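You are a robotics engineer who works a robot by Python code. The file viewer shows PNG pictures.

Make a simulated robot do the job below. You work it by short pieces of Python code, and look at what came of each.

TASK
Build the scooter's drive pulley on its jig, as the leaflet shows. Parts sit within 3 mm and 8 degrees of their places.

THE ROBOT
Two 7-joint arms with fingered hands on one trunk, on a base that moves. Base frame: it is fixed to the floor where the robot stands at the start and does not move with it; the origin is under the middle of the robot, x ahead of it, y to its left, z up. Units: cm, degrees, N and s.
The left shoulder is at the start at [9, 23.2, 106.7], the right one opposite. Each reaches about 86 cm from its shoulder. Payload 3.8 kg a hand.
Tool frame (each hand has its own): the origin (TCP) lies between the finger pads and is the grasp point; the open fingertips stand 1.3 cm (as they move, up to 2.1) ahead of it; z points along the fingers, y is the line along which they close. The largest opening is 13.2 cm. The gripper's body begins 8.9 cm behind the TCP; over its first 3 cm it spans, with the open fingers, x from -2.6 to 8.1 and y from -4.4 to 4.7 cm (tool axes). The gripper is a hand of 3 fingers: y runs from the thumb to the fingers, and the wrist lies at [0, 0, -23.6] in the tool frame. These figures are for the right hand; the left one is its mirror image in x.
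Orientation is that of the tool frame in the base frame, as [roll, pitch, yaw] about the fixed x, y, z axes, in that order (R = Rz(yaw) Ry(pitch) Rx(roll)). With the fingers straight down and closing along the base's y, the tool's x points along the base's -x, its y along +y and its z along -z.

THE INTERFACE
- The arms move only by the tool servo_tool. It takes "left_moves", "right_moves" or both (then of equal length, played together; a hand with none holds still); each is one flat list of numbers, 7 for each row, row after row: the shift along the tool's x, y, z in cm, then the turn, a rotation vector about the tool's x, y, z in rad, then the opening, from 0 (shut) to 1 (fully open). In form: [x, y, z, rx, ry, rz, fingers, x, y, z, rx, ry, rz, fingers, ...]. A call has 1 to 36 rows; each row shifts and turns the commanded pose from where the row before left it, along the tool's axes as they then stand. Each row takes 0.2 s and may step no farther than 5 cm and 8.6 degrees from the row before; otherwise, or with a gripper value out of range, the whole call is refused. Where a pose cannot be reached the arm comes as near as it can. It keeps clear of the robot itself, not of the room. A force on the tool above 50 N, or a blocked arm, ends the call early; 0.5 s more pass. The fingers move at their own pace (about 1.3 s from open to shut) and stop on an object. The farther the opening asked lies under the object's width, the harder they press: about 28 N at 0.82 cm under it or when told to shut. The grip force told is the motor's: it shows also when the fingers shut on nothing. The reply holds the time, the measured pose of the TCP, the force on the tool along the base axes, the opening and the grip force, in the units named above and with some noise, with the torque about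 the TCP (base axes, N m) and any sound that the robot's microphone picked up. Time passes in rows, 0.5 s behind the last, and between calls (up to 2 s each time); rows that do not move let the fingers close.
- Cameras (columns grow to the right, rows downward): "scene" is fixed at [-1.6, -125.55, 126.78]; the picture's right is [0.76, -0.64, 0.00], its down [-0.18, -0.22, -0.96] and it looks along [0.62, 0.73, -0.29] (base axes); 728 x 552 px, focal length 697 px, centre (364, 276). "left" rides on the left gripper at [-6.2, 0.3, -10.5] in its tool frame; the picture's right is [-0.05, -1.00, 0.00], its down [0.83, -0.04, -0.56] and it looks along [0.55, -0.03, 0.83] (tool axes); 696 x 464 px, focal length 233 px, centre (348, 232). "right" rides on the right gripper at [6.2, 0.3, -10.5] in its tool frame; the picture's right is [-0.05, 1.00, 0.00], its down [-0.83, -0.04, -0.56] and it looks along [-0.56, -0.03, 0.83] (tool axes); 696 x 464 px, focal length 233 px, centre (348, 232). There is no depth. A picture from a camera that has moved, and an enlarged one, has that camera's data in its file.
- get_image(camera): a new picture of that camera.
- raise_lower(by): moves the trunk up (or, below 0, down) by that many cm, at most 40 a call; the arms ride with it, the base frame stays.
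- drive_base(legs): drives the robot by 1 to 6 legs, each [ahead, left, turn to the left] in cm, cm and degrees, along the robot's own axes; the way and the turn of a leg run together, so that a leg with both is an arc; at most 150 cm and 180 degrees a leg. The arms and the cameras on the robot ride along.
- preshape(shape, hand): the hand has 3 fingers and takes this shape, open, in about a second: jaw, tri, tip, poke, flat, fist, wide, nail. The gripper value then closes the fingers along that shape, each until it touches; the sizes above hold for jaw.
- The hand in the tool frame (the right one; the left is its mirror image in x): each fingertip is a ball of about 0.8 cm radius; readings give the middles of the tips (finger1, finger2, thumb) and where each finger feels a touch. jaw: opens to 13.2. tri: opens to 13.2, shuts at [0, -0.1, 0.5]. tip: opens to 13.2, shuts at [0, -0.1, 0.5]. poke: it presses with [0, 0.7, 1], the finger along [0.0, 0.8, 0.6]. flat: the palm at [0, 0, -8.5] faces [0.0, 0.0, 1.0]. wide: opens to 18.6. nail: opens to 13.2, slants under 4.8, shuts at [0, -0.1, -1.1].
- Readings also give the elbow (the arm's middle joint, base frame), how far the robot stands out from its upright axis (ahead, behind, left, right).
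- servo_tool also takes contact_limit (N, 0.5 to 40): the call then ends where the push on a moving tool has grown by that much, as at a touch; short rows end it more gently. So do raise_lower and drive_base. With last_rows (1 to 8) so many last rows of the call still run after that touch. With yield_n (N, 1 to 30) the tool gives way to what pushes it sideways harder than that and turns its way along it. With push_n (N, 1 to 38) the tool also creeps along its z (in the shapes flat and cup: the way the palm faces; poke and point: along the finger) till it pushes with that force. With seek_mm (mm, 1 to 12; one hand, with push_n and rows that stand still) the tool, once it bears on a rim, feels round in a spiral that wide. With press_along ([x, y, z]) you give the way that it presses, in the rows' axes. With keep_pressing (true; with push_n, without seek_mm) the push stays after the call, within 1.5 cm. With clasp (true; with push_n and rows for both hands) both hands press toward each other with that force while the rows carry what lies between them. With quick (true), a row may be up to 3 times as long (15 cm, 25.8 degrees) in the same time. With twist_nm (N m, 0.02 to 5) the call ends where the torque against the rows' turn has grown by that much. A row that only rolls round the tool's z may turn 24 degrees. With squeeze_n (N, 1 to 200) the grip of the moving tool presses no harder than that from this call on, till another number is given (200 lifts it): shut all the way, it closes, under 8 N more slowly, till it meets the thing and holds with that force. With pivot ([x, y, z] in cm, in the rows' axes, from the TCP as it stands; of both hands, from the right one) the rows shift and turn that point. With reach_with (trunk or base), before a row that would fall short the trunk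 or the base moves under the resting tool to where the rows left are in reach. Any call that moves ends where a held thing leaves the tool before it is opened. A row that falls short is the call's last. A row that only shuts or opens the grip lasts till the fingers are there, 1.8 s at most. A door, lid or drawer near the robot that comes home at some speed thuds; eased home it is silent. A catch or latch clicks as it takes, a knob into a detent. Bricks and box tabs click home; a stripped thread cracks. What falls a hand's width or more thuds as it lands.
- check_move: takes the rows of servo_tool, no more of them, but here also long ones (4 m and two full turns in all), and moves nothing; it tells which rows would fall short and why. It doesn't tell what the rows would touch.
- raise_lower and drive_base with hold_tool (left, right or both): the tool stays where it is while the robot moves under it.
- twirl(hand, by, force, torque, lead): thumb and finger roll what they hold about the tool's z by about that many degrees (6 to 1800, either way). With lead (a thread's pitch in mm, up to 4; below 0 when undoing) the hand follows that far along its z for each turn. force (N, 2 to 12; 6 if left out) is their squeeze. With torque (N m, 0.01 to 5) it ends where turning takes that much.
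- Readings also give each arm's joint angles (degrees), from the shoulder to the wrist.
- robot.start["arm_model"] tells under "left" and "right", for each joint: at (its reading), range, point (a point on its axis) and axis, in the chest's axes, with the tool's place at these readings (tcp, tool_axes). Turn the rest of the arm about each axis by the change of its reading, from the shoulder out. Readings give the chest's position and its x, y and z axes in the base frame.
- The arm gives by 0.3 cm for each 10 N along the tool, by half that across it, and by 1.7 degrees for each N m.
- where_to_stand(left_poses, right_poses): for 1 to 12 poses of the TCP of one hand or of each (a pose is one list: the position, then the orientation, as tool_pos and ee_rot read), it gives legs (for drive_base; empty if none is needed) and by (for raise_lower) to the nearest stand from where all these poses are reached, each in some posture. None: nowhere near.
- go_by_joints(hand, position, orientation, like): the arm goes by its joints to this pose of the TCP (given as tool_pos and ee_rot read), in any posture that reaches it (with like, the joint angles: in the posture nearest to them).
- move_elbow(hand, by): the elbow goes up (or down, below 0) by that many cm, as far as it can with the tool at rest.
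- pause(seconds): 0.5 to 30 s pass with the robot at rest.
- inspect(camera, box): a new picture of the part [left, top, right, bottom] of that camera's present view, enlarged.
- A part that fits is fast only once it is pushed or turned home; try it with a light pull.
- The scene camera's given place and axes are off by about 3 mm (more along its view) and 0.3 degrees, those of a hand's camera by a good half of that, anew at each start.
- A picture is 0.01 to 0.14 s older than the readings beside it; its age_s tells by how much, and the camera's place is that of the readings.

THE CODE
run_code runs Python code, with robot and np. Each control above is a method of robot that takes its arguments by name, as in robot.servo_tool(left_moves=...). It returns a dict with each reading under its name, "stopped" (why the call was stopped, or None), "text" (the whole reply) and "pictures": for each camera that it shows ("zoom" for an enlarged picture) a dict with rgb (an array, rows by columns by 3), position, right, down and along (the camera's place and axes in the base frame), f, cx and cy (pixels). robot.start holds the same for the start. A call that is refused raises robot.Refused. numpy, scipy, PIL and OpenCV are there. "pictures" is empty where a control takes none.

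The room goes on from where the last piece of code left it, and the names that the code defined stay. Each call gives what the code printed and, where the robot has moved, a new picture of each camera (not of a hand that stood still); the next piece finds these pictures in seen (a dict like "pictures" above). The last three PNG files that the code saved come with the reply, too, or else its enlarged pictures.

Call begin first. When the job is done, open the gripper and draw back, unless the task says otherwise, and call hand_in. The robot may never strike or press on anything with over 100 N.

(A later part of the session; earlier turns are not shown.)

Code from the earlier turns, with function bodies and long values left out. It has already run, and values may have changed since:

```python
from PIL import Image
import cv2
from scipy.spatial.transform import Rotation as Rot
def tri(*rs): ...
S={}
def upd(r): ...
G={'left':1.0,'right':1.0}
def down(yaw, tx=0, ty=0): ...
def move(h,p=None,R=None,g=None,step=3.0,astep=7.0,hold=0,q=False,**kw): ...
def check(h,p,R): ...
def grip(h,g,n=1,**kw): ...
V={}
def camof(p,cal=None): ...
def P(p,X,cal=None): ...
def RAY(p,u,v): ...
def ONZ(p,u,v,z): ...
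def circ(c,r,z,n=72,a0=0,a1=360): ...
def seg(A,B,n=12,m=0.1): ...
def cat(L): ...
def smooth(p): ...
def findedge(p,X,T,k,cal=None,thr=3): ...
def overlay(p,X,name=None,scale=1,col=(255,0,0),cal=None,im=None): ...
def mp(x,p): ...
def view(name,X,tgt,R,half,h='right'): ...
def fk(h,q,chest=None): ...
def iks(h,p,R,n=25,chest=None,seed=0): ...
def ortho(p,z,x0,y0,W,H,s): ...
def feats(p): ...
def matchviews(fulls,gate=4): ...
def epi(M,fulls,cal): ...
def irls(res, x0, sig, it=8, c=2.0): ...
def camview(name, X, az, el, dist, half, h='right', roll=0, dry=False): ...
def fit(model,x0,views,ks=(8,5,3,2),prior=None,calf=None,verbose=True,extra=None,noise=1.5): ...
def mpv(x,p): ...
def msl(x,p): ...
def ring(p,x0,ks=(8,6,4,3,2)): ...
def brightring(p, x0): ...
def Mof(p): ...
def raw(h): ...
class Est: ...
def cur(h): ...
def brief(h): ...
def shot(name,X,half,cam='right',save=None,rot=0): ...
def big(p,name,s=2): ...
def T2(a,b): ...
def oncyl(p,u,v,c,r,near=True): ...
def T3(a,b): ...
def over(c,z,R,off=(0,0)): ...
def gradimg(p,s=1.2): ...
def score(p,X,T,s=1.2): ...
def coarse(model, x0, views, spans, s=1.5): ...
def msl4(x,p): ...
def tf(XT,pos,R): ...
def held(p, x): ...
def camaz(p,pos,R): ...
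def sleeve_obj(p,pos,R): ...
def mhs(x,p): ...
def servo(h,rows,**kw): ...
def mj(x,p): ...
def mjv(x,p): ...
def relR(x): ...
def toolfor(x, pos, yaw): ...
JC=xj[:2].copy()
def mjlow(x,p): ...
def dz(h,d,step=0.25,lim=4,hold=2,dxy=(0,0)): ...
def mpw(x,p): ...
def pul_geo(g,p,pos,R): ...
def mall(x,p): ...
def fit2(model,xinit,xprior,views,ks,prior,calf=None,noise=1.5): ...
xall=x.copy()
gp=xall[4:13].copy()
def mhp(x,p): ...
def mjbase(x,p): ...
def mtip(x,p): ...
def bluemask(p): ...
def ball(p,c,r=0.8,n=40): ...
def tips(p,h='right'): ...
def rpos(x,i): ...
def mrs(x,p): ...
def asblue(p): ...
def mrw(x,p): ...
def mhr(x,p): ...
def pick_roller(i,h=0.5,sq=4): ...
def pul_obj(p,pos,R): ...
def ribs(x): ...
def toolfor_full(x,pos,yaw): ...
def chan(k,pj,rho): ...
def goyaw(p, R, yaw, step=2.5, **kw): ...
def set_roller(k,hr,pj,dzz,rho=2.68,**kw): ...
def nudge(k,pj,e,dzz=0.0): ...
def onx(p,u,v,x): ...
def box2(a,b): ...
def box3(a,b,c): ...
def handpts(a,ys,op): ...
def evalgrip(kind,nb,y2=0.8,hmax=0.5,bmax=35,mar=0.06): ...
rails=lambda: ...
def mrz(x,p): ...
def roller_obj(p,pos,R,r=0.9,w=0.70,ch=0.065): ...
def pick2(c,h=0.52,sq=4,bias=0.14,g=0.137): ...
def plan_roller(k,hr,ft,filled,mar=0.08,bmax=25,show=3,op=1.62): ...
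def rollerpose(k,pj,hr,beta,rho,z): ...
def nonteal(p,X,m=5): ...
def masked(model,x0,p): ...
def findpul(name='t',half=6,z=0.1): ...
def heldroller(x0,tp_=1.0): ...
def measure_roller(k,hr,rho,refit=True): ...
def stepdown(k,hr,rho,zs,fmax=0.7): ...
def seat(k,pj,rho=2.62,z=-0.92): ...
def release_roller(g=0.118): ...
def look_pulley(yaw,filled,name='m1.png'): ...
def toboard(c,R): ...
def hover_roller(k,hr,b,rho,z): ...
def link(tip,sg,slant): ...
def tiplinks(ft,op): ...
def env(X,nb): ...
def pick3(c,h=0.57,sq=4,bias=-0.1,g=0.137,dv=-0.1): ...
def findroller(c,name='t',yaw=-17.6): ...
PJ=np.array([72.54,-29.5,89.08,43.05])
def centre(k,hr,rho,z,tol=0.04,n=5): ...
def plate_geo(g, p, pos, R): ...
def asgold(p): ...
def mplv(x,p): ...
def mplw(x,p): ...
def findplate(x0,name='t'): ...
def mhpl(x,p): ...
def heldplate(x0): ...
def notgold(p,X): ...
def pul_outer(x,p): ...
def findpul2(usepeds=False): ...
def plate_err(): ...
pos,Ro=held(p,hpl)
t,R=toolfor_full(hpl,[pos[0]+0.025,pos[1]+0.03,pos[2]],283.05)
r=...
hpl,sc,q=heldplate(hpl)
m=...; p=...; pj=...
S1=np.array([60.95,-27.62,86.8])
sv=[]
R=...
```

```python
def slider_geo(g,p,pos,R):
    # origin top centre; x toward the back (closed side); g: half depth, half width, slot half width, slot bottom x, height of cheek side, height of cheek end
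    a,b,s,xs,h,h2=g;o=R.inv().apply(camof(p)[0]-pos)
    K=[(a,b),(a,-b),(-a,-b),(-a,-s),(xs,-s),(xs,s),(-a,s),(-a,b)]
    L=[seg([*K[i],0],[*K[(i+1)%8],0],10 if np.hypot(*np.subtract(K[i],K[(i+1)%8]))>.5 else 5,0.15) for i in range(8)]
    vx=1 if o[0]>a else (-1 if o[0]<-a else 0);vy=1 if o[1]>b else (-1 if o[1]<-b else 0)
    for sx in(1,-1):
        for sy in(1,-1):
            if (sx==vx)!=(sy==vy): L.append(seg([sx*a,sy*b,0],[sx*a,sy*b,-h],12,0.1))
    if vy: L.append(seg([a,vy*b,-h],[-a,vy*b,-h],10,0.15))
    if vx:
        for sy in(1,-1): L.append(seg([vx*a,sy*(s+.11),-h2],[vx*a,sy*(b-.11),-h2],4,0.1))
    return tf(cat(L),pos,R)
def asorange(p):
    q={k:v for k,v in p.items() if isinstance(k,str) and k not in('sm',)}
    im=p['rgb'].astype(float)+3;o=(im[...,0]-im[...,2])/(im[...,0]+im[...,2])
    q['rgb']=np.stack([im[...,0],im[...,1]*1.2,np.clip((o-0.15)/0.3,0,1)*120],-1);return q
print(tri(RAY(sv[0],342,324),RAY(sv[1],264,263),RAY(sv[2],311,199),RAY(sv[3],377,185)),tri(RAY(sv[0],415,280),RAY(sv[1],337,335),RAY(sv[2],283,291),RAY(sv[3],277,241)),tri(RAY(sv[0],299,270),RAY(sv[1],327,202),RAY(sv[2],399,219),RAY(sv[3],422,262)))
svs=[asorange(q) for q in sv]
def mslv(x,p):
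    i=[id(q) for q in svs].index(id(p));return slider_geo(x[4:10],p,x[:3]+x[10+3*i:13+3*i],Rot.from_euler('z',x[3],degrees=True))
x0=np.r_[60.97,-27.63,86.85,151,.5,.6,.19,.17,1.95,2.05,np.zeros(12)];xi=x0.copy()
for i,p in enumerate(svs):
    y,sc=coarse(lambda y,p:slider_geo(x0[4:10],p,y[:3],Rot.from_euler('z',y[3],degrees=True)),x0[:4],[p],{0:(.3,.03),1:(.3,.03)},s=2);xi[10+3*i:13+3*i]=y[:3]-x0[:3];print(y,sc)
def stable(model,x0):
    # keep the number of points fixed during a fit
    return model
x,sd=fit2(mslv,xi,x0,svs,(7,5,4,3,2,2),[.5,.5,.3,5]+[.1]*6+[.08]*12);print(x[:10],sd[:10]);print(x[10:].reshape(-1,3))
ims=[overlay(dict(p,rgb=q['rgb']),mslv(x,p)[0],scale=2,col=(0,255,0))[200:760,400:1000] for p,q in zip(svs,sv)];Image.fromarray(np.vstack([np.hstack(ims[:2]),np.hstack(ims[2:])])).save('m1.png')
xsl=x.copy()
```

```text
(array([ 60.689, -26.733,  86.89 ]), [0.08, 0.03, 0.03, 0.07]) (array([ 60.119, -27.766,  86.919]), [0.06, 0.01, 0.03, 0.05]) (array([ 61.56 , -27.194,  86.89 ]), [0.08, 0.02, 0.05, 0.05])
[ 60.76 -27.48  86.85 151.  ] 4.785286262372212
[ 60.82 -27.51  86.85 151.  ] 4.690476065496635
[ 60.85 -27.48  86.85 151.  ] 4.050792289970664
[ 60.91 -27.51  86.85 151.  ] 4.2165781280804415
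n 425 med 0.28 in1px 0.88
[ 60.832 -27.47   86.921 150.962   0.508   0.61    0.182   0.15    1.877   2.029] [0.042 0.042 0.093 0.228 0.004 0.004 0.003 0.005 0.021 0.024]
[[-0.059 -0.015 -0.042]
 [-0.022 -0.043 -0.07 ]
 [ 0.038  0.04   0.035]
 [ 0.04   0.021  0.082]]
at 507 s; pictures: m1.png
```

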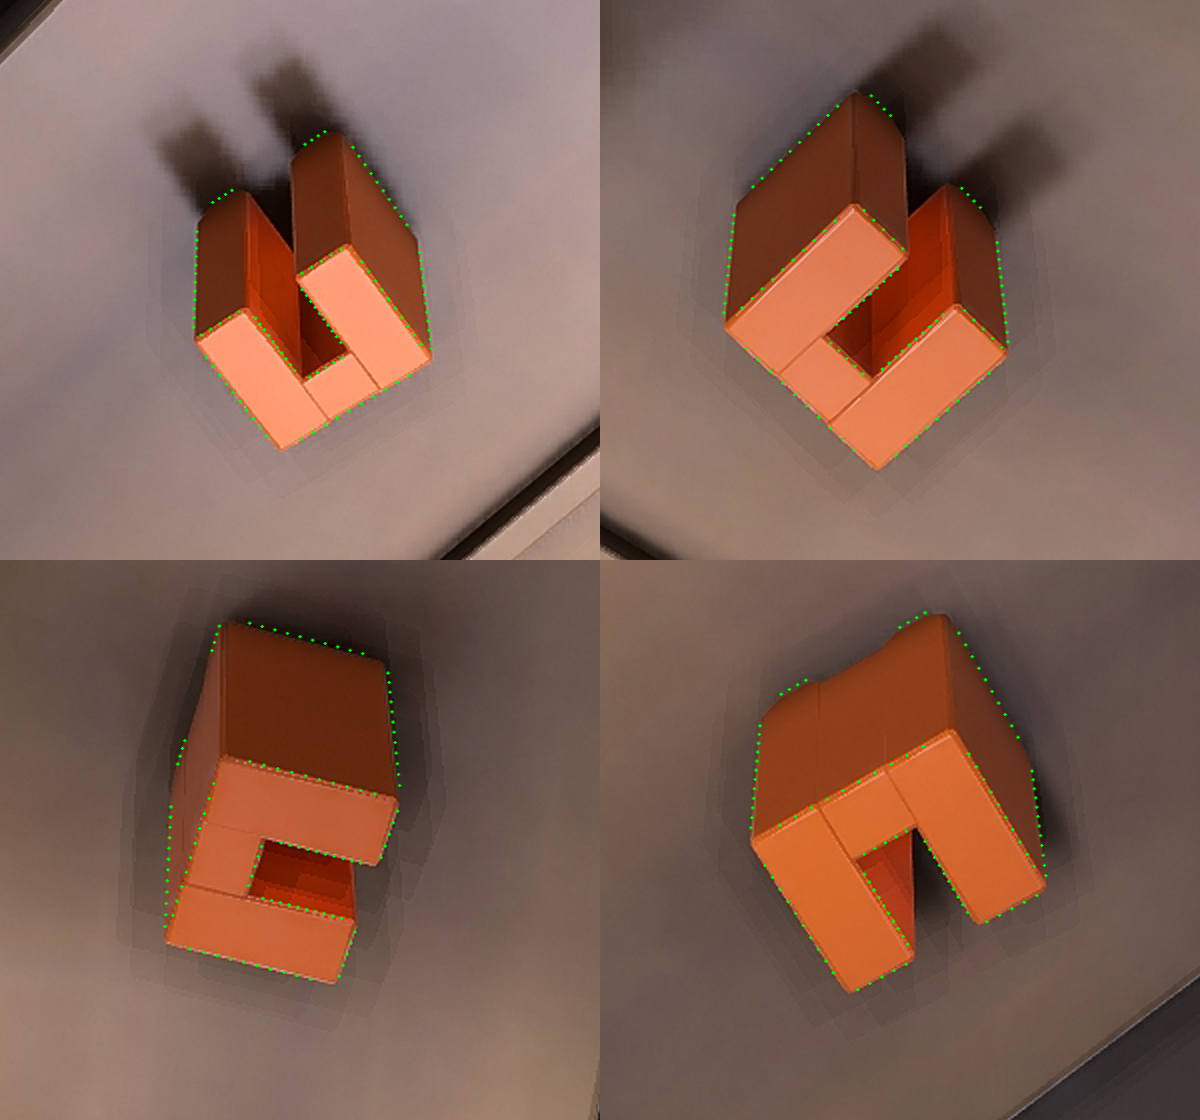

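```python
gs=np.array([.505,.608,.182,.15,1.86,2.0]);s1=np.r_[xsl[:2],86.86,xsl[3]]
pp=[V['pulA'],V['pul7'],V['pulB'],V['pul5']];out=[]
for p in pp:
    x,sc=coarse(mpw,xall[:4],[p],{0:(.15,.03),1:(.15,.03),2:(.15,.075)});x=fit(mpw,x,[p],ks=(3,2,2),prior=[.2,.2,.2,2],verbose=False)
    o=camof(p)[0];azs=[x[3]+120*k for k in range(3)]
    row=[]
    for a in azs:
        Rk=Rot.from_euler('z',a,degrees=True)
        X=np.vstack([seg(A_,B_,8,0)[0] for A_,B_ in[([3.9,-.14,-1.03],[3.9,.14,-1.03]),([3.9,-.14,-1.03],[3.9,-.14,.45]),([3.9,.14,-1.03],[3.9,.14,.45]),([3.9,0,.55],[4.7,0,.55])]])
        Xw=Rk.apply(X)+x[:3];im=overlay(p,Xw,scale=4);u,v=(P(p,Rk.apply([4.1,0,-.3])+x[:3])[0]*4).astype(int)
        im=np.pad(im,((200,200),(200,200),(0,0)));row.append(im[v+20:v+380,u+20:u+380])
    out.append(np.vstack(row))
Image.fromarray(np.hstack(out)).save('m1.png')
```

```text
at 507 s; pictures: m1.png
```

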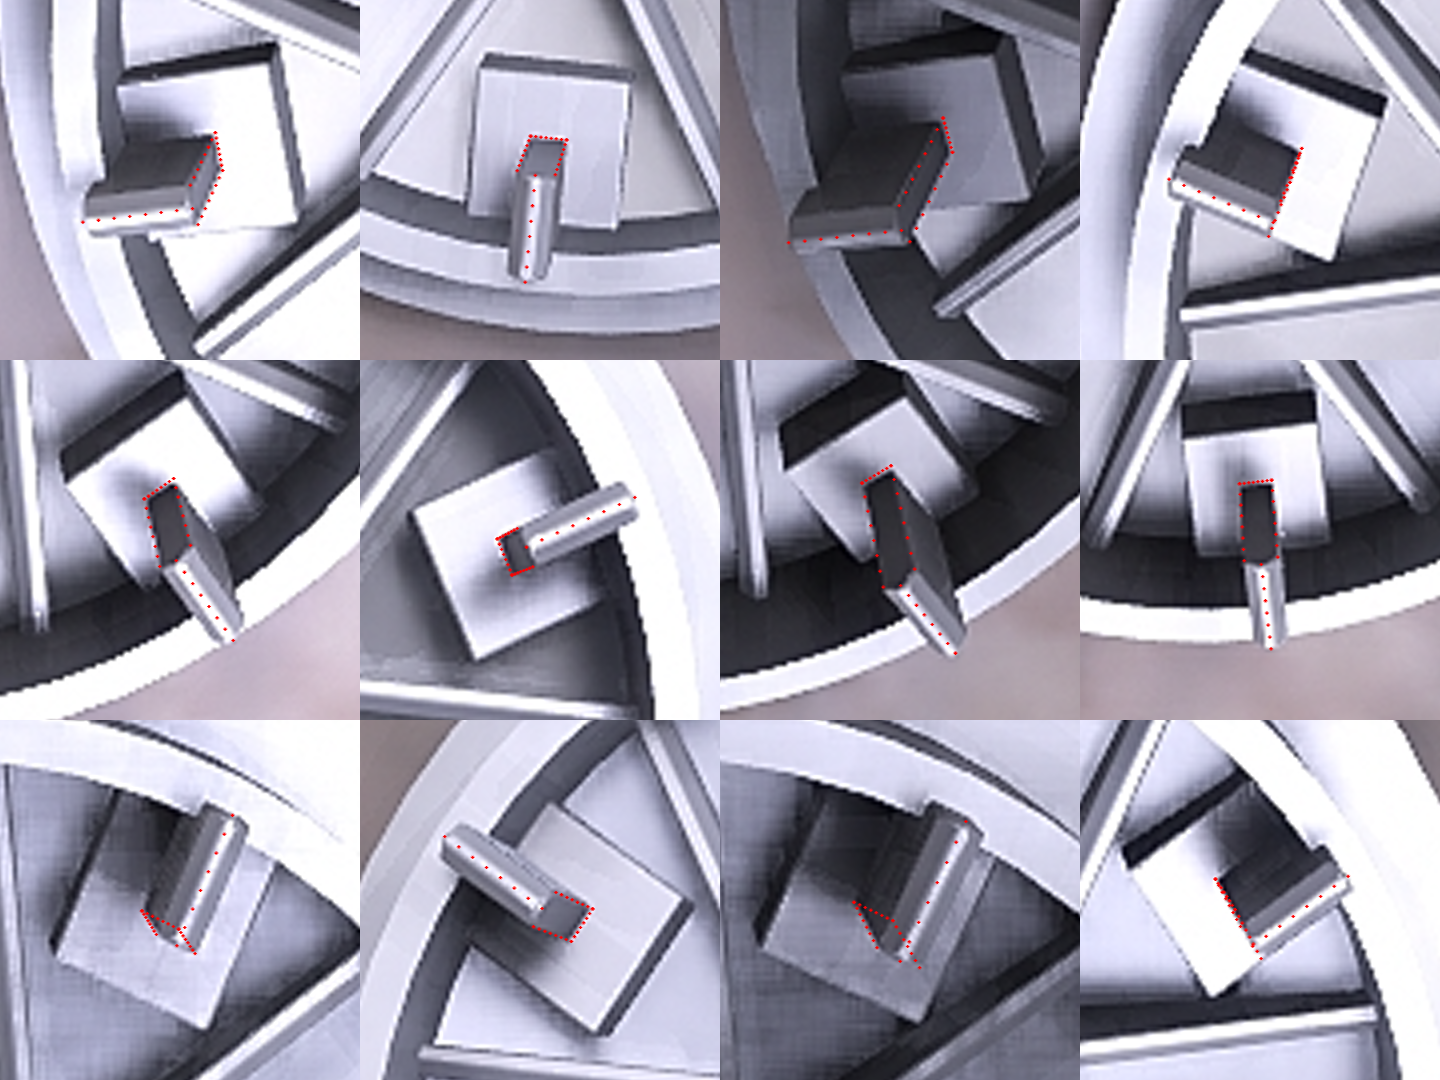

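```python
SZ=86.86
def mslw(x,p): return slider_geo(gs,p,x[:3],Rot.from_euler('z',x[3],degrees=True))
def frozen(geo_pose,x0,p):
    # fixed choice of visible edges and mask
    pos,R=geo_pose(x0);X,T=slider_geo(gs,p,pos,R);keep=nonteal(p,X,7);Xo=R.inv().apply(X[keep]-pos);To=R.inv().apply(T[keep])
    return lambda x,q:tf((Xo,To),*geo_pose(x))
def wpose(x): return x[:3],Rot.from_euler('z',x[3],degrees=True)
def findslider(x0,span=0.4,yspan=0):
    p=shot('t',x0[:3]+[0,0,-.8],1.6);q=asorange(p)
    sp={0:(span,.04),1:(span,.04)}
    if yspan: sp[3]=(yspan,3)
    x,sc=coarse(frozen(wpose,x0,p),x0,[q],sp,s=2);x=fit(frozen(wpose,x,p),x,[q],ks=(6,4,3,2),prior=[.2,.2,.06,5],verbose=False)
    return x,score(q,*frozen(wpose,x,p)(x,q),1.5),p
def srel(x):
    # top centre in the tool frame; x[3] roll, x[4] pitch about the slider's own axes, x[5] turn in the tool
    return Rot.from_euler('z',x[5],degrees=True)*Rot.from_euler('x',180,degrees=True)*Rot.from_euler('xy',[x[3],x[4]],degrees=True)
def sheld(p,x): return p['tp']+p['tR'].apply(x[:3]),p['tR']*srel(x)
def heldslider(x0,wide=True):
    tp,tR=cur('right');p=shot('hs',tp+tR.apply([0.6,0,0.9]),1.6);q=asorange(p);gpz=lambda x:sheld(p,x);x=np.array(x0,float)
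    if wide:
        x,sc=coarse(frozen(gpz,x,p),x,[q],{0:(.24,.03),1:(.24,.03),5:(4,2)},s=2);x,sc=coarse(frozen(gpz,x,p),x,[q],{3:(6,1.5),4:(9,1.5)},s=2)
    x=fit(frozen(gpz,x,p),x,[q],ks=(6,4,3,2),prior=[.1,.1,.03,4,4,5],verbose=False);m=frozen(gpz,x,p)
    return x,score(q,*m(x,q),1.5),p,m(x,q)[0]
def pick_slider(x0,sq=4):
    aim=np.array([0.6,0.0]);x=np.array(x0,float)
    R=down(x[3]-28);t=check('right',over(x,86.9,R,aim),R)
    if not t.startswith('every'): print(t);return None,shot('t',x[:3],2),np.zeros((1,3))
    move('right',over(x,89,R,aim),R,g=0.15,step=1.5,hold=4,q=True)
    x,sc,p=findslider(x,0.4,9);print('seen',x,round(sc,1))
    if sc<3.5: return None,p,mslw(x,p)[0]
    R=down(x[3]-28)
    for z in(87.8,SZ+0.12):
        r=move('right',over(x,z,R,aim),R,step=0.35,hold=3,contact_limit=2.5,q=True)
        x,sc,p=findslider(np.r_[x[:2],SZ,x[3]],0.24);tp,tR=cur('right');loc=tR.inv().apply(x[:3]-tp);print('in tool',loc,round(x[3],1),round(sc,1),r['stopped'])
        if r['stopped'] or sc<3 or np.abs(loc[:2]-aim).max()>0.3: return None,p,mslw(x,p)[0]
    for i in range(3):
        move('right',tp+tR.apply(np.r_[(loc[:2]-aim)*0.8,0]),R,g=0.112,hold=3,q=True)
        x,sc,p=findslider(np.r_[x[:2],SZ,x[3]],0.16);tp,tR=cur('right');loc=tR.inv().apply(x[:3]-tp);print('in tool',loc,round(sc,1))
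        if np.abs(loc[:2]-aim).max()<0.06:break
    r=grip('right',0.0,4,squeeze_n=sq);print(brief('right'),r['right_fingertips'],r.get('right_touch'))
    tp,tR=cur('right');r=move('right',tp+[0,0,1.2],R,step=0.4,hold=6);print(r['right_fingertips'],r.get('right_touch'))
    h,sc,p,X=heldslider([0.6,0.05,loc[2],0,0,-28]);print('held',h,round(sc,1))
    return h,p,X
hs,p,X=pick_slider(s1)
overlay(p,X,'m1.png',scale=2,col=(0,255,0))
s=shot('sc',cur('right')[0],2.5,cam='scene',save='m2.png')
```

```text
seen [ 60.863 -27.474  86.916 151.003] 4.8
in tool [ 0.676 -0.114  0.857] 151.4 4.9 None
in tool [0.661 0.021 0.064] 151.4 4.8 None
in tool [0.622 0.098 0.092] 4.2
in tool [ 0.58  -0.028 -0.009] 4.8
right: p=[61.18, -27.88, 86.97] r=[-180.0, -0.0, 123.0] F=[0.01, -0.02, 0.02] M=[0.0, 0.02, 0.0] w=0.29 gf=4.0 stop=None [[1.22, 1.22, 0.56], [-1.22, 0.48, 0.41], [-0.1, -1.18, 0.42]] [[0.82, 0.65, 0.55], None, [0.36, -0.49, 0.45]]
right: p=[61.18, -27.88, 88.17] r=[-180.0, -0.0, 123.0] F=[-0.06, -0.15, -0.04] M=[0.02, 0.04, -0.02] w=0.27 gf=3.5 stop=None
[[1.22, 1.22, 0.56], [-1.22, 0.48, 0.41], [-0.1, -1.18, 0.42]] [[0.79, 0.57, 0.57], None, [0.41, -0.54, 0.44]]
held [  0.635   0.133  -0.028   4.401   0.241 -30.807] 4.8
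at 517 s; pictures: scene, right, m1.png, m2.png
```

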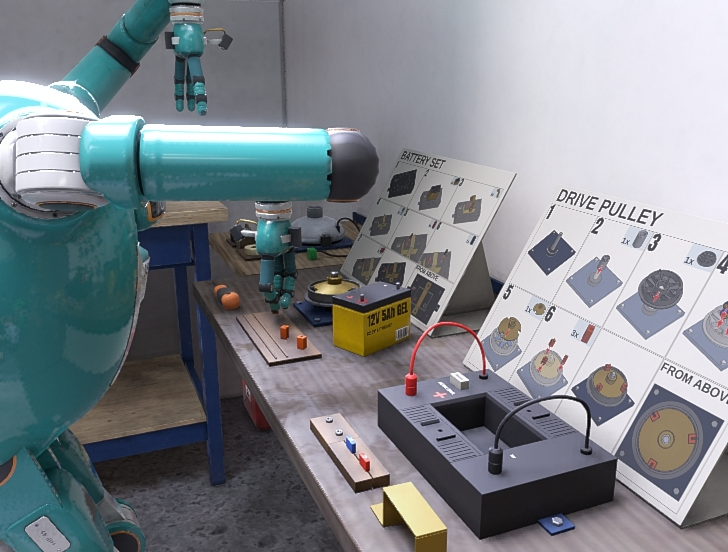

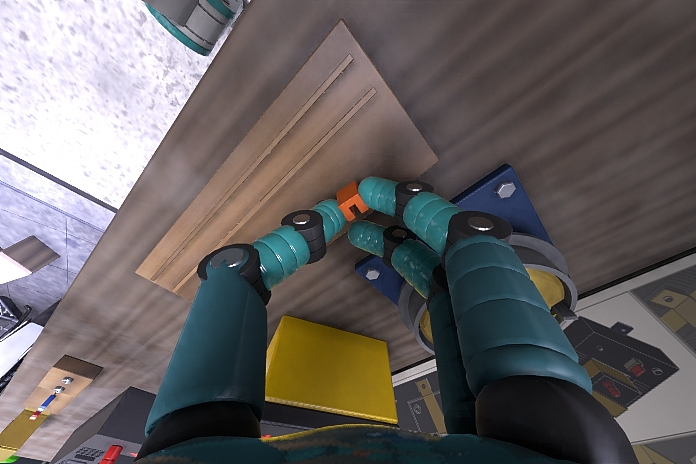

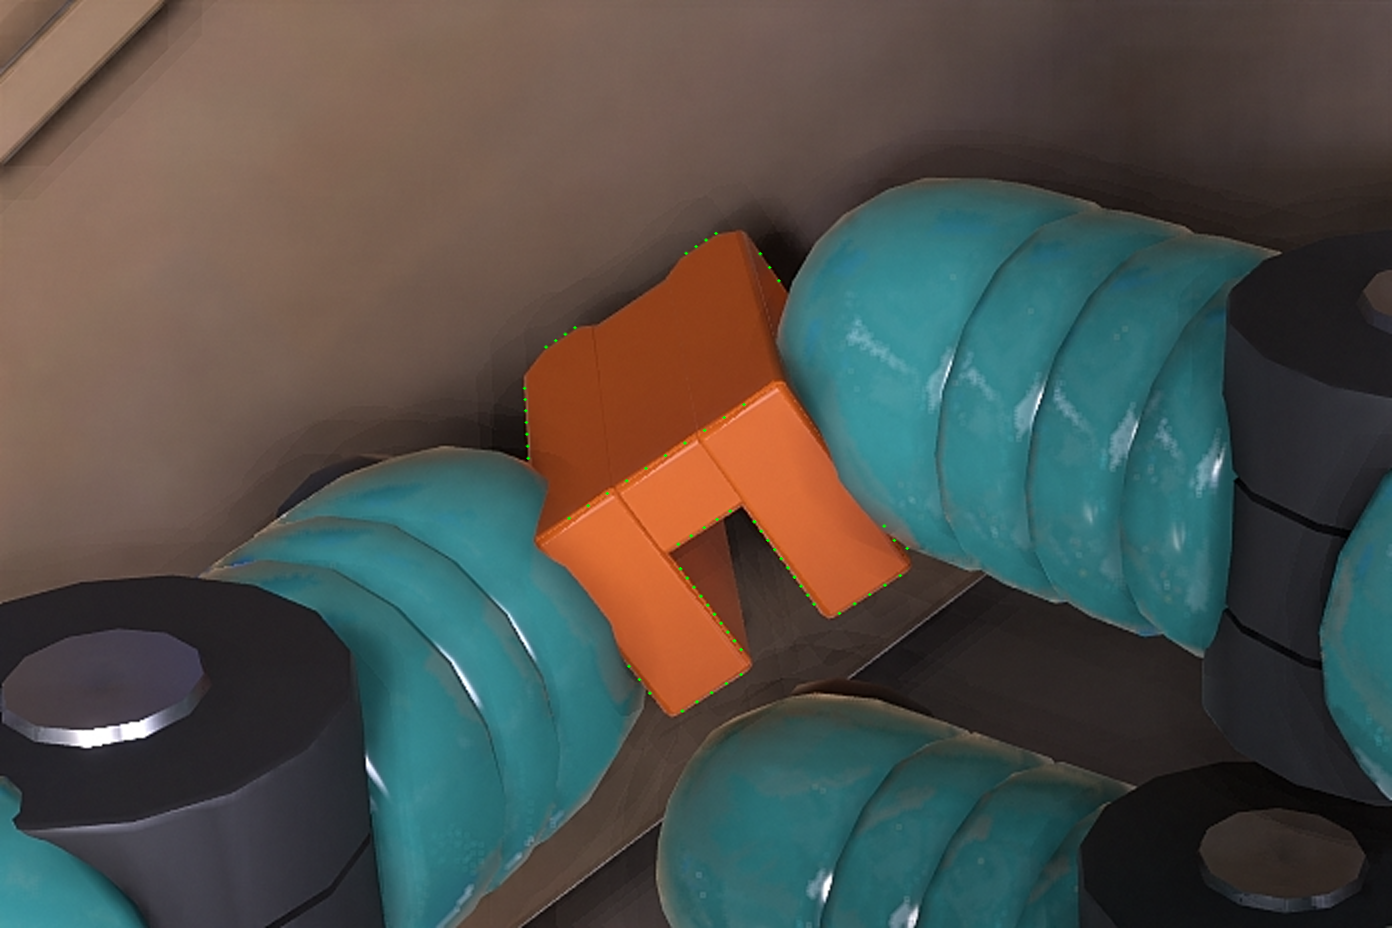

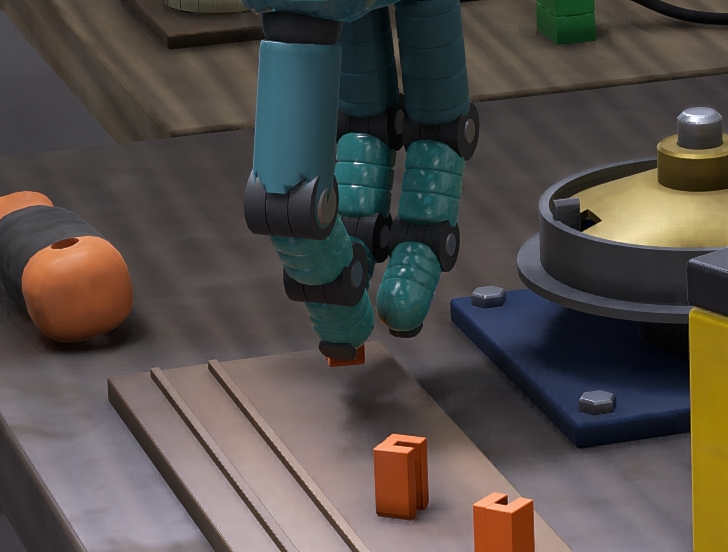

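```python
def posts_geo(x,p):
    L=[];Rz=Rot.from_euler('z',x[3],degrees=True)
    for k in range(3):
        Rk=Rz*Rot.from_euler('z',120*k,degrees=True);o=Rk.inv().apply(camof(p)[0]-x[:3]);sy=1 if o[1]>0 else -1
        far=(-sy*.14,.42) if abs(o[1])/(o[2])<0.7 else (-sy*.06,.5)
        for A_,B_ in[([3.92,far[0],far[1]],[4.68,far[0],far[1]]),([3.92,sy*.14,.42],[4.68,sy*.14,.42]),([3.9,sy*.14,-1.03],[4.4,sy*.14,-1.03])]: L.append(tf(seg(A_,B_,8),x[:3],Rk))
    return cat(L)
def notorange(p,X):
    im=p['rgb'].astype(float)+3;g=cv2.dilate((((im[...,0]-im[...,1])/(im[...,0]+im[...,1]))>0.2).astype(np.uint8),np.ones((7,7)))
    uv=P(p,X).astype(int);H,W=g.shape;return g[np.clip(uv[:,1],0,H-1),np.clip(uv[:,0],0,W-1)]==0
PLT=np.r_[PJ[:2],PJ[2]+1.77,283.0]
def findboth(name='t'):
    p=shot(name,PJ[:3]+[0,0,-0.3],6.3)
    def wall(x,q): return cat([circ(x,gp[3],x[2],120),circ(x,gp[4],x[2],120),posts_geo(x,q)])
    def mk(model,x0):
        X=model(x0,p)[0];keep=nonteal(p,X)&notorange(p,X);return lambda x,q:tuple(a[keep] for a in model(x,q))
    x,sc=coarse(mk(wall,PJ),PJ,[p],{0:(.3,.04),1:(.3,.04),2:(.15,.075)});x,sc=coarse(mk(wall,x),x,[p],{3:(4,.25)});m=mk(wall,x);x=fit(m,x,[p],ks=(4,3,2),prior=[.2,.2,.1,1],verbose=False)
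    q=asgold(p);y0=np.r_[x[:2],x[2]+1.77,x[3]+240]
    y,sc=coarse(mk(mplw,y0),y0,[q],{0:(.12,.04),1:(.12,.04),3:(2,.5)});m2=mk(mplw,y);y=fit(m2,y,[q],ks=(3,2,2),prior=[.1,.1,.05,1],verbose=False)
    return x,y,p,np.vstack([m(x,p)[0],m2(y,p)[0]])
def sliderpose(phi,pj,hs,Rr_,top,lat=0):
    Rc=Rot.from_euler('z',phi,degrees=True);R=Rc*Rot.from_euler('z',180,degrees=True)*srel(hs).inv()
    return pj[:3]+Rc.apply([Rr_,lat,top])-R.apply(hs[:3]),R
def measure_slider(k,hs,wide=False,save=True):
    hs,sc,q,Xs=heldslider(hs,wide);pj,pl,p,X=findboth();phi=pj[3]+120*k;Rc=Rot.from_euler('z',phi,degrees=True)
    pos,Ro=sheld(p,hs);top=Rc.inv().apply(pos-pj[:3]);bot=Rc.inv().apply(pos+Ro.apply([0,0,-2.0])-pj[:3])
    ang=((Rc*Rot.from_euler('z',180,degrees=True)).inv()*Ro).as_euler('xyz',degrees=True)
    d=Rc.inv().apply(pl[:3]-pj[:3]);dy=(pl[3]-pj[3]+60)%120-60
    print(f'  top {top} bottom {bot} angles {np.round(ang,1)} | notch radial {d[0]:.3f} side {d[1]+4*np.radians(dy):.3f} | yaw {pj[3]:.2f} sc {sc:.1f} F',S.get('right_mean force'))
    if save: Image.fromarray(np.hstack([overlay(p,X),overlay(q,np.vstack([Xs,posts_geo(pj,q)[0],mplw(pl,q)[0]]),col=(0,255,0))])).save('m1.png')
    return hs,pj,pl,top,bot
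def hover_slider(k,hs,top=3.1):
    tp,tR=cur('right');move('right',[tp[0],tp[1],96],tR,step=1.5,q=True)
    t,R=sliderpose(PJ[3]+120*k,PJ,hs,4.0,top);goyaw(np.r_[t[:2],96],R,R.as_euler('xyz',degrees=True)[2],step=2,hold=2,q=True)
    c=check('right',t+[0,0,-1.8],R)
    if not c.startswith('every'): print(c);return
    hs,sc,q,X=heldslider(hs);print('held',hs,round(sc,1))
    t,R=sliderpose(PJ[3]+120*k,PJ,hs,4.0,top);move('right',t,R,step=0.8,hold=4,contact_limit=2.5)
    return hs
K=2;hs=hover_slider(K,hs)
hs,pj,pl,top,bot=measure_slider(K,hs)
s=shot('sc',cur('right')[0]+[0,0,-1],2.5,cam='scene',save='m2.png')
```

```text
held [  0.645   0.079  -0.035   3.401   0.67  -30.753] 4.6
right: p=[73.15, -33.96, 92.12] r=[177.4, -2.3, 72.4] F=[-0.11, -0.01, 0.01] M=[0.0, -0.03, 0.02] w=0.25 gf=4.5 stop=None
  top [ 3.925 -0.029  3.107] bottom [ 3.928 -0.025  1.107] angles [-0.1  0.1 -0.1] | notch radial -0.036 side 0.036 | yaw 43.16 sc 4.5 F [-0.11, -0.01, 0.01]
at 523 s; pictures: scene, right, m1.png, m2.png
```

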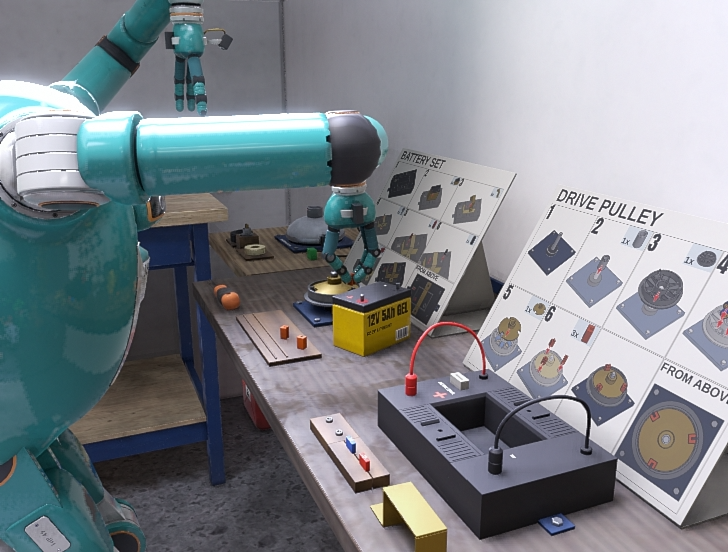

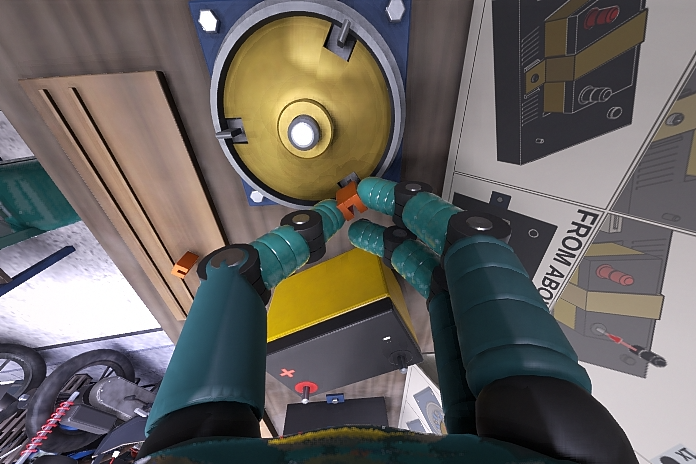

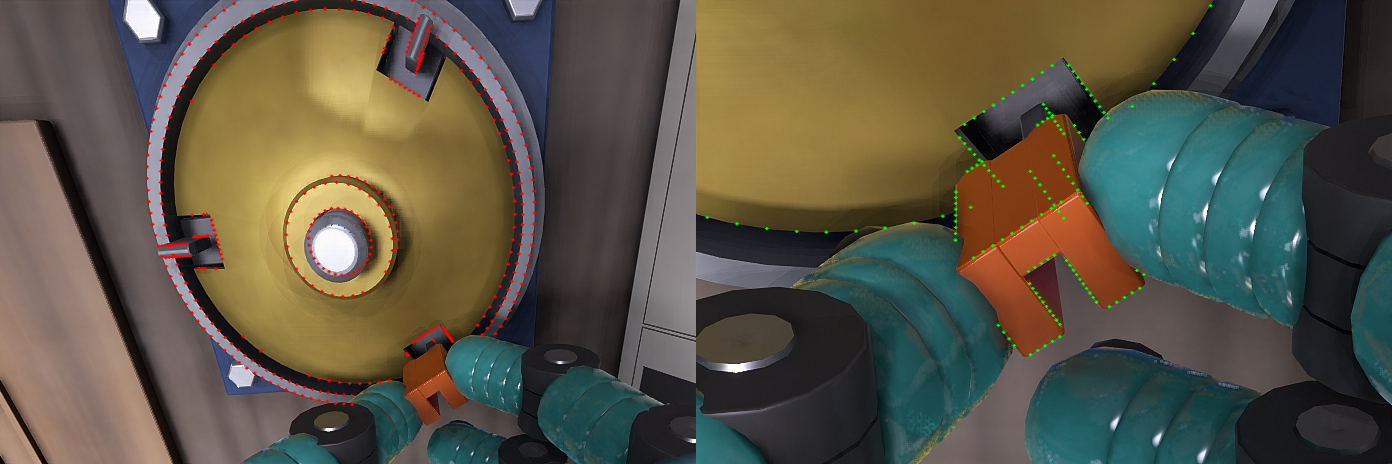

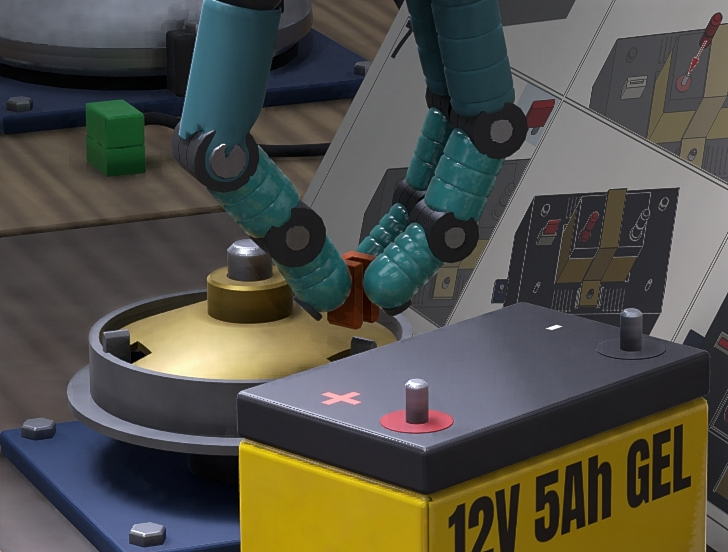

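```python
hs,pj,pl,top,bot=measure_slider(K,hs)
```

```text
  top [ 3.922 -0.028  3.114] bottom [ 3.927 -0.024  1.114] angles [-0.1  0.1 -0.1] | notch radial -0.036 side 0.036 | yaw 43.16 sc 4.5 F [-0.11, -0.01, 0.01]
at 523 s; pictures: m1.png
```

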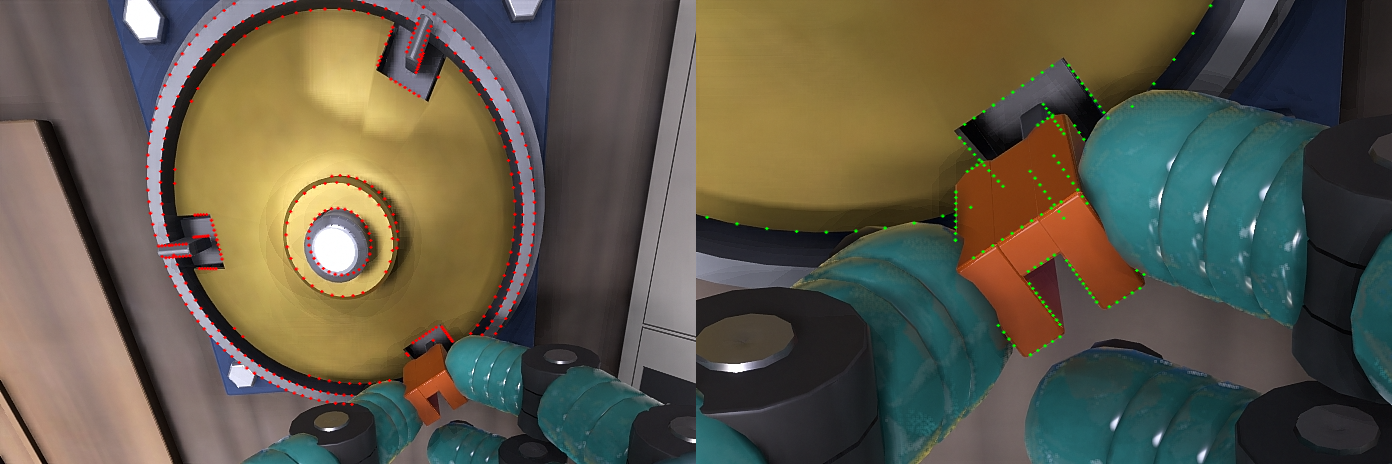

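```python
def sstep(k,rad,side,zb,gain=1.0,lim=2.0,step=0.15):
    global hs,pj,pl,top,bot
    Rc=Rot.from_euler('z',pj[3]+120*k,degrees=True)
    d=np.array([(rad-bot[0])*gain,(side-bot[1])*gain,zb-bot[2]])
    p,R=cur('right');r=move('right',p+Rc.apply(d),R,step=step,hold=4,contact_limit=lim,q=True)
    print('moved',np.round(d,3),r['stopped'])
    hs,pj,pl,top,bot=measure_slider(k,hs)
    return r
sstep(K,3.98,0.01,0.68)
```

```text
moved [ 0.053  0.034 -0.434] None
  top [4.008 0.031 2.608] bottom [4.011 0.038 0.608] angles [-0.2  0.1 -0.2] | notch radial -0.036 side 0.035 | yaw 43.15 sc 4.5 F [-0.01, -0.19, 0.42]
at 525 s; pictures: scene, right, m1.png
```

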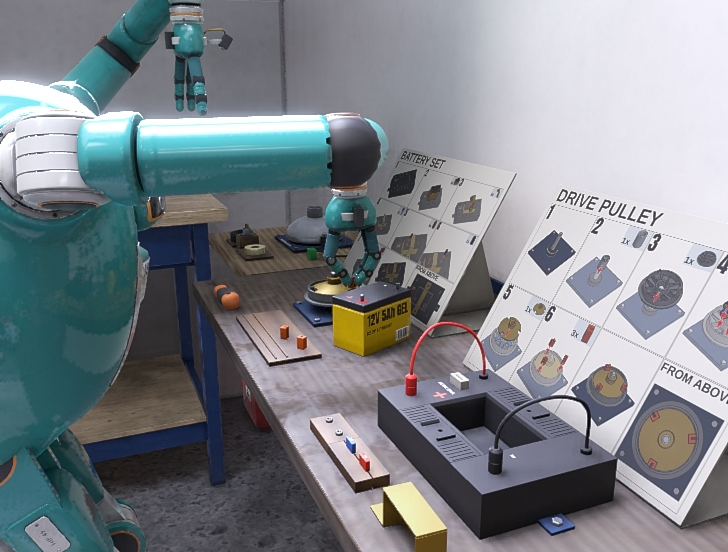

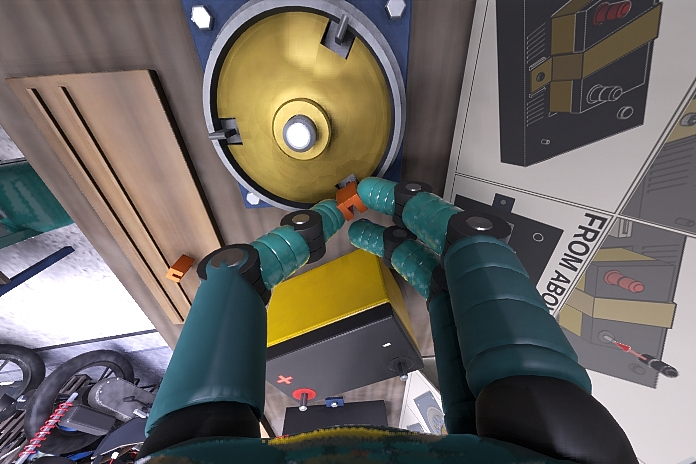

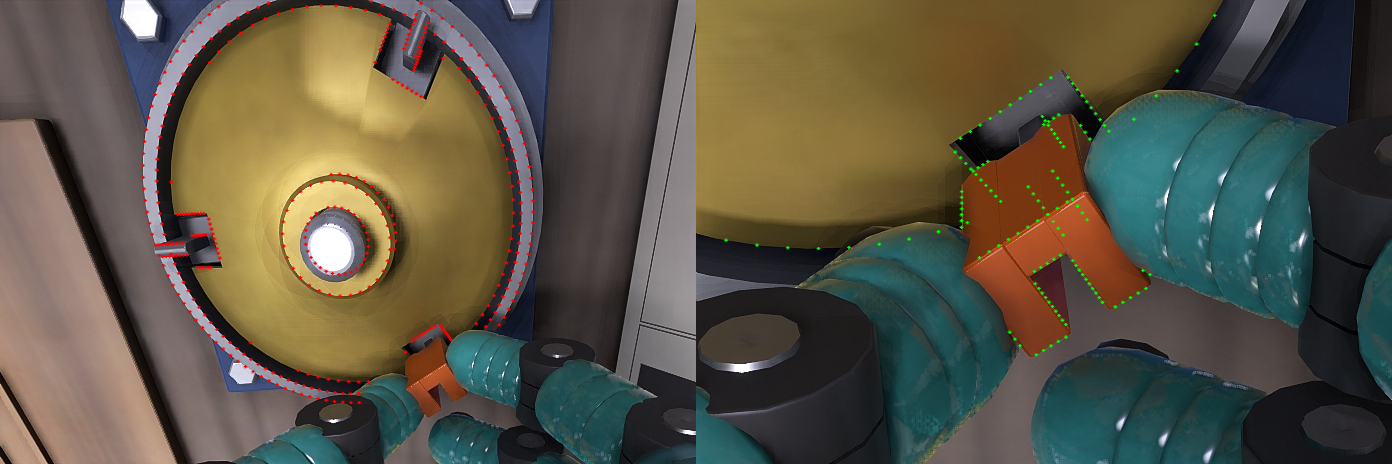

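```python
sstep(K,3.98,0.01,0.2)
```

```text
moved [-0.031 -0.028 -0.408] None
  top [4.007 0.041 2.17 ] bottom [3.988 0.049 0.17 ] angles [-0.2 -0.6 -0.3] | notch radial -0.036 side 0.035 | yaw 43.11 sc 4.4 F [-0.15, -0.06, -0.14]
at 526 s; pictures: scene, right, m1.png
```

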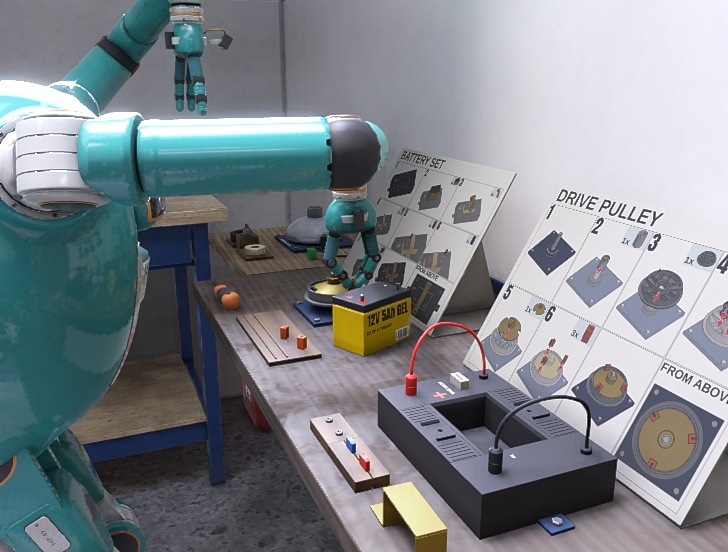

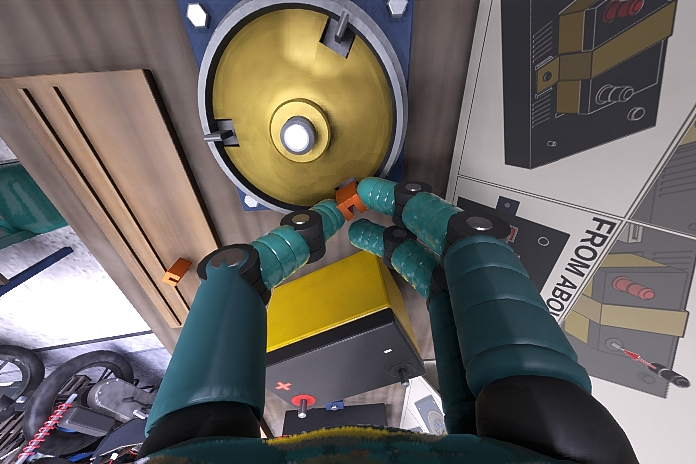

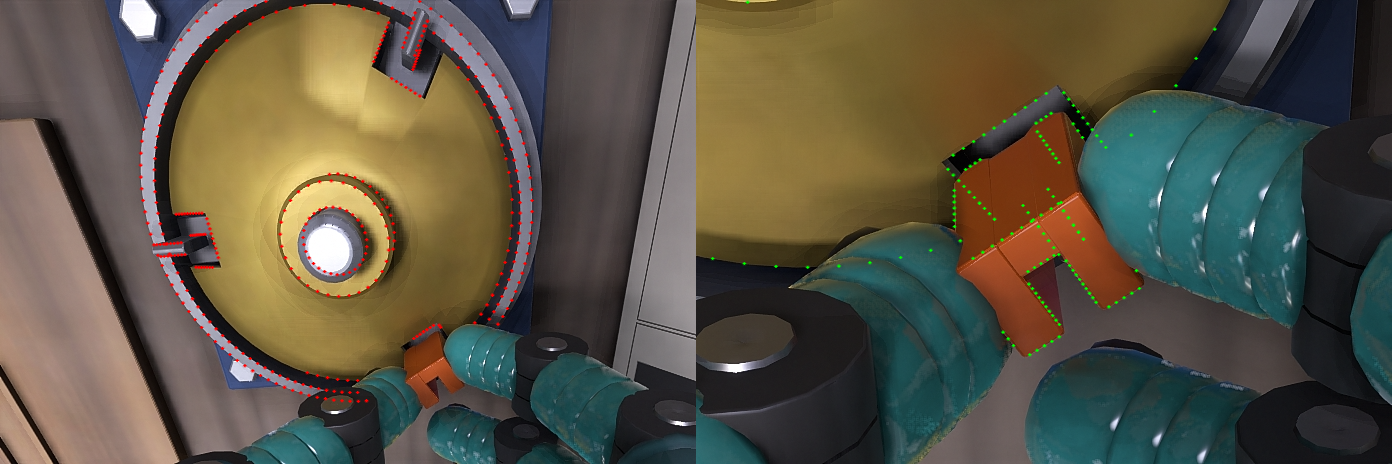

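```python
sstep(K,3.98,0.02,-0.36)
```

```text
moved [-0.008 -0.029 -0.53 ] None
  top [4.    0.036 1.828] bottom [ 3.975  0.05  -0.172] angles [-0.4 -0.7 -0.4] | notch radial -0.037 side 0.029 | yaw 43.13 sc 4.4 F [-0.03, 0.16, -0.28]
at 528 s; pictures: scene, right, m1.png
```

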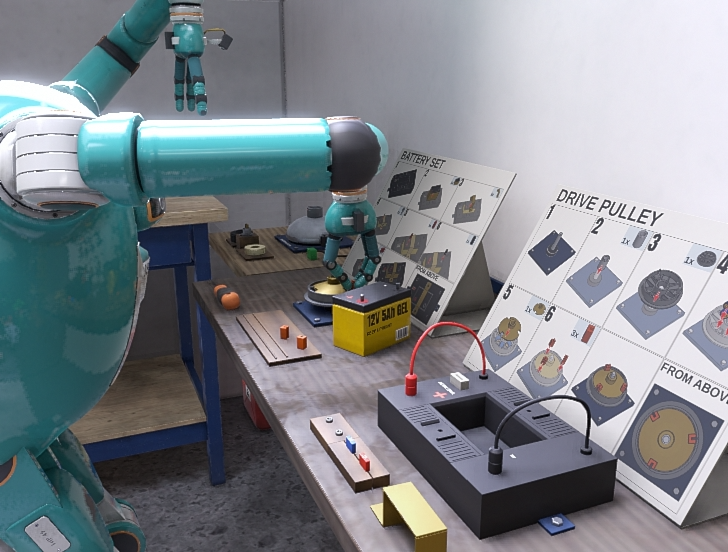

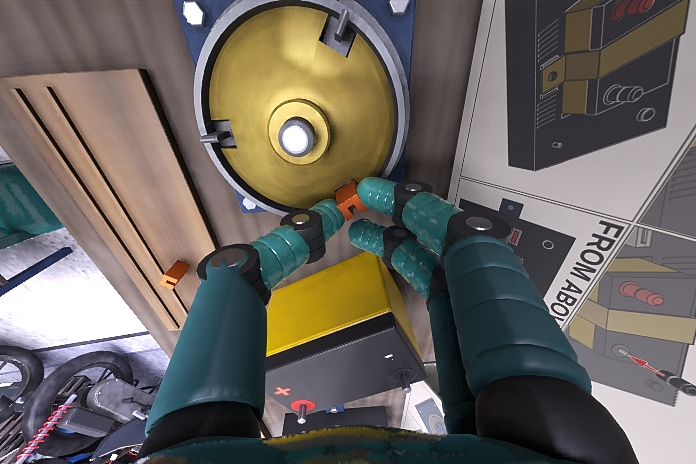

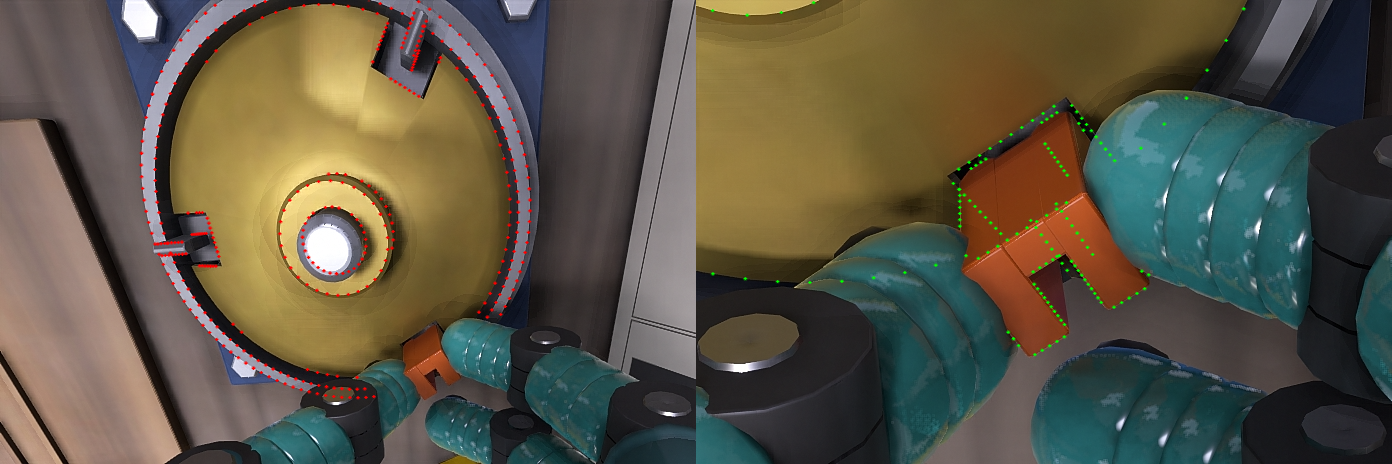

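```python
sstep(K,3.975,0.03,-0.44)
print(S['right_fingertips'],S.get('right_touch'))
```

```text
moved [-0.    -0.02  -0.268] None
  top [ 3.916 -0.013  1.596] bottom [ 3.911  0.006 -0.404] angles [-0.5 -0.2 -0.2] | notch radial -0.038 side 0.011 | yaw 43.11 sc 4.0 F [0.04, -0.06, 0.14]
[[1.26, 1.1, 0.56], [-1.22, 0.48, 0.41], [-0.04, -1.22, 0.49]] [[0.81, 0.6, 0.52], None, [0.44, -0.57, 0.5]]
at 530 s; pictures: scene, m1.png
```

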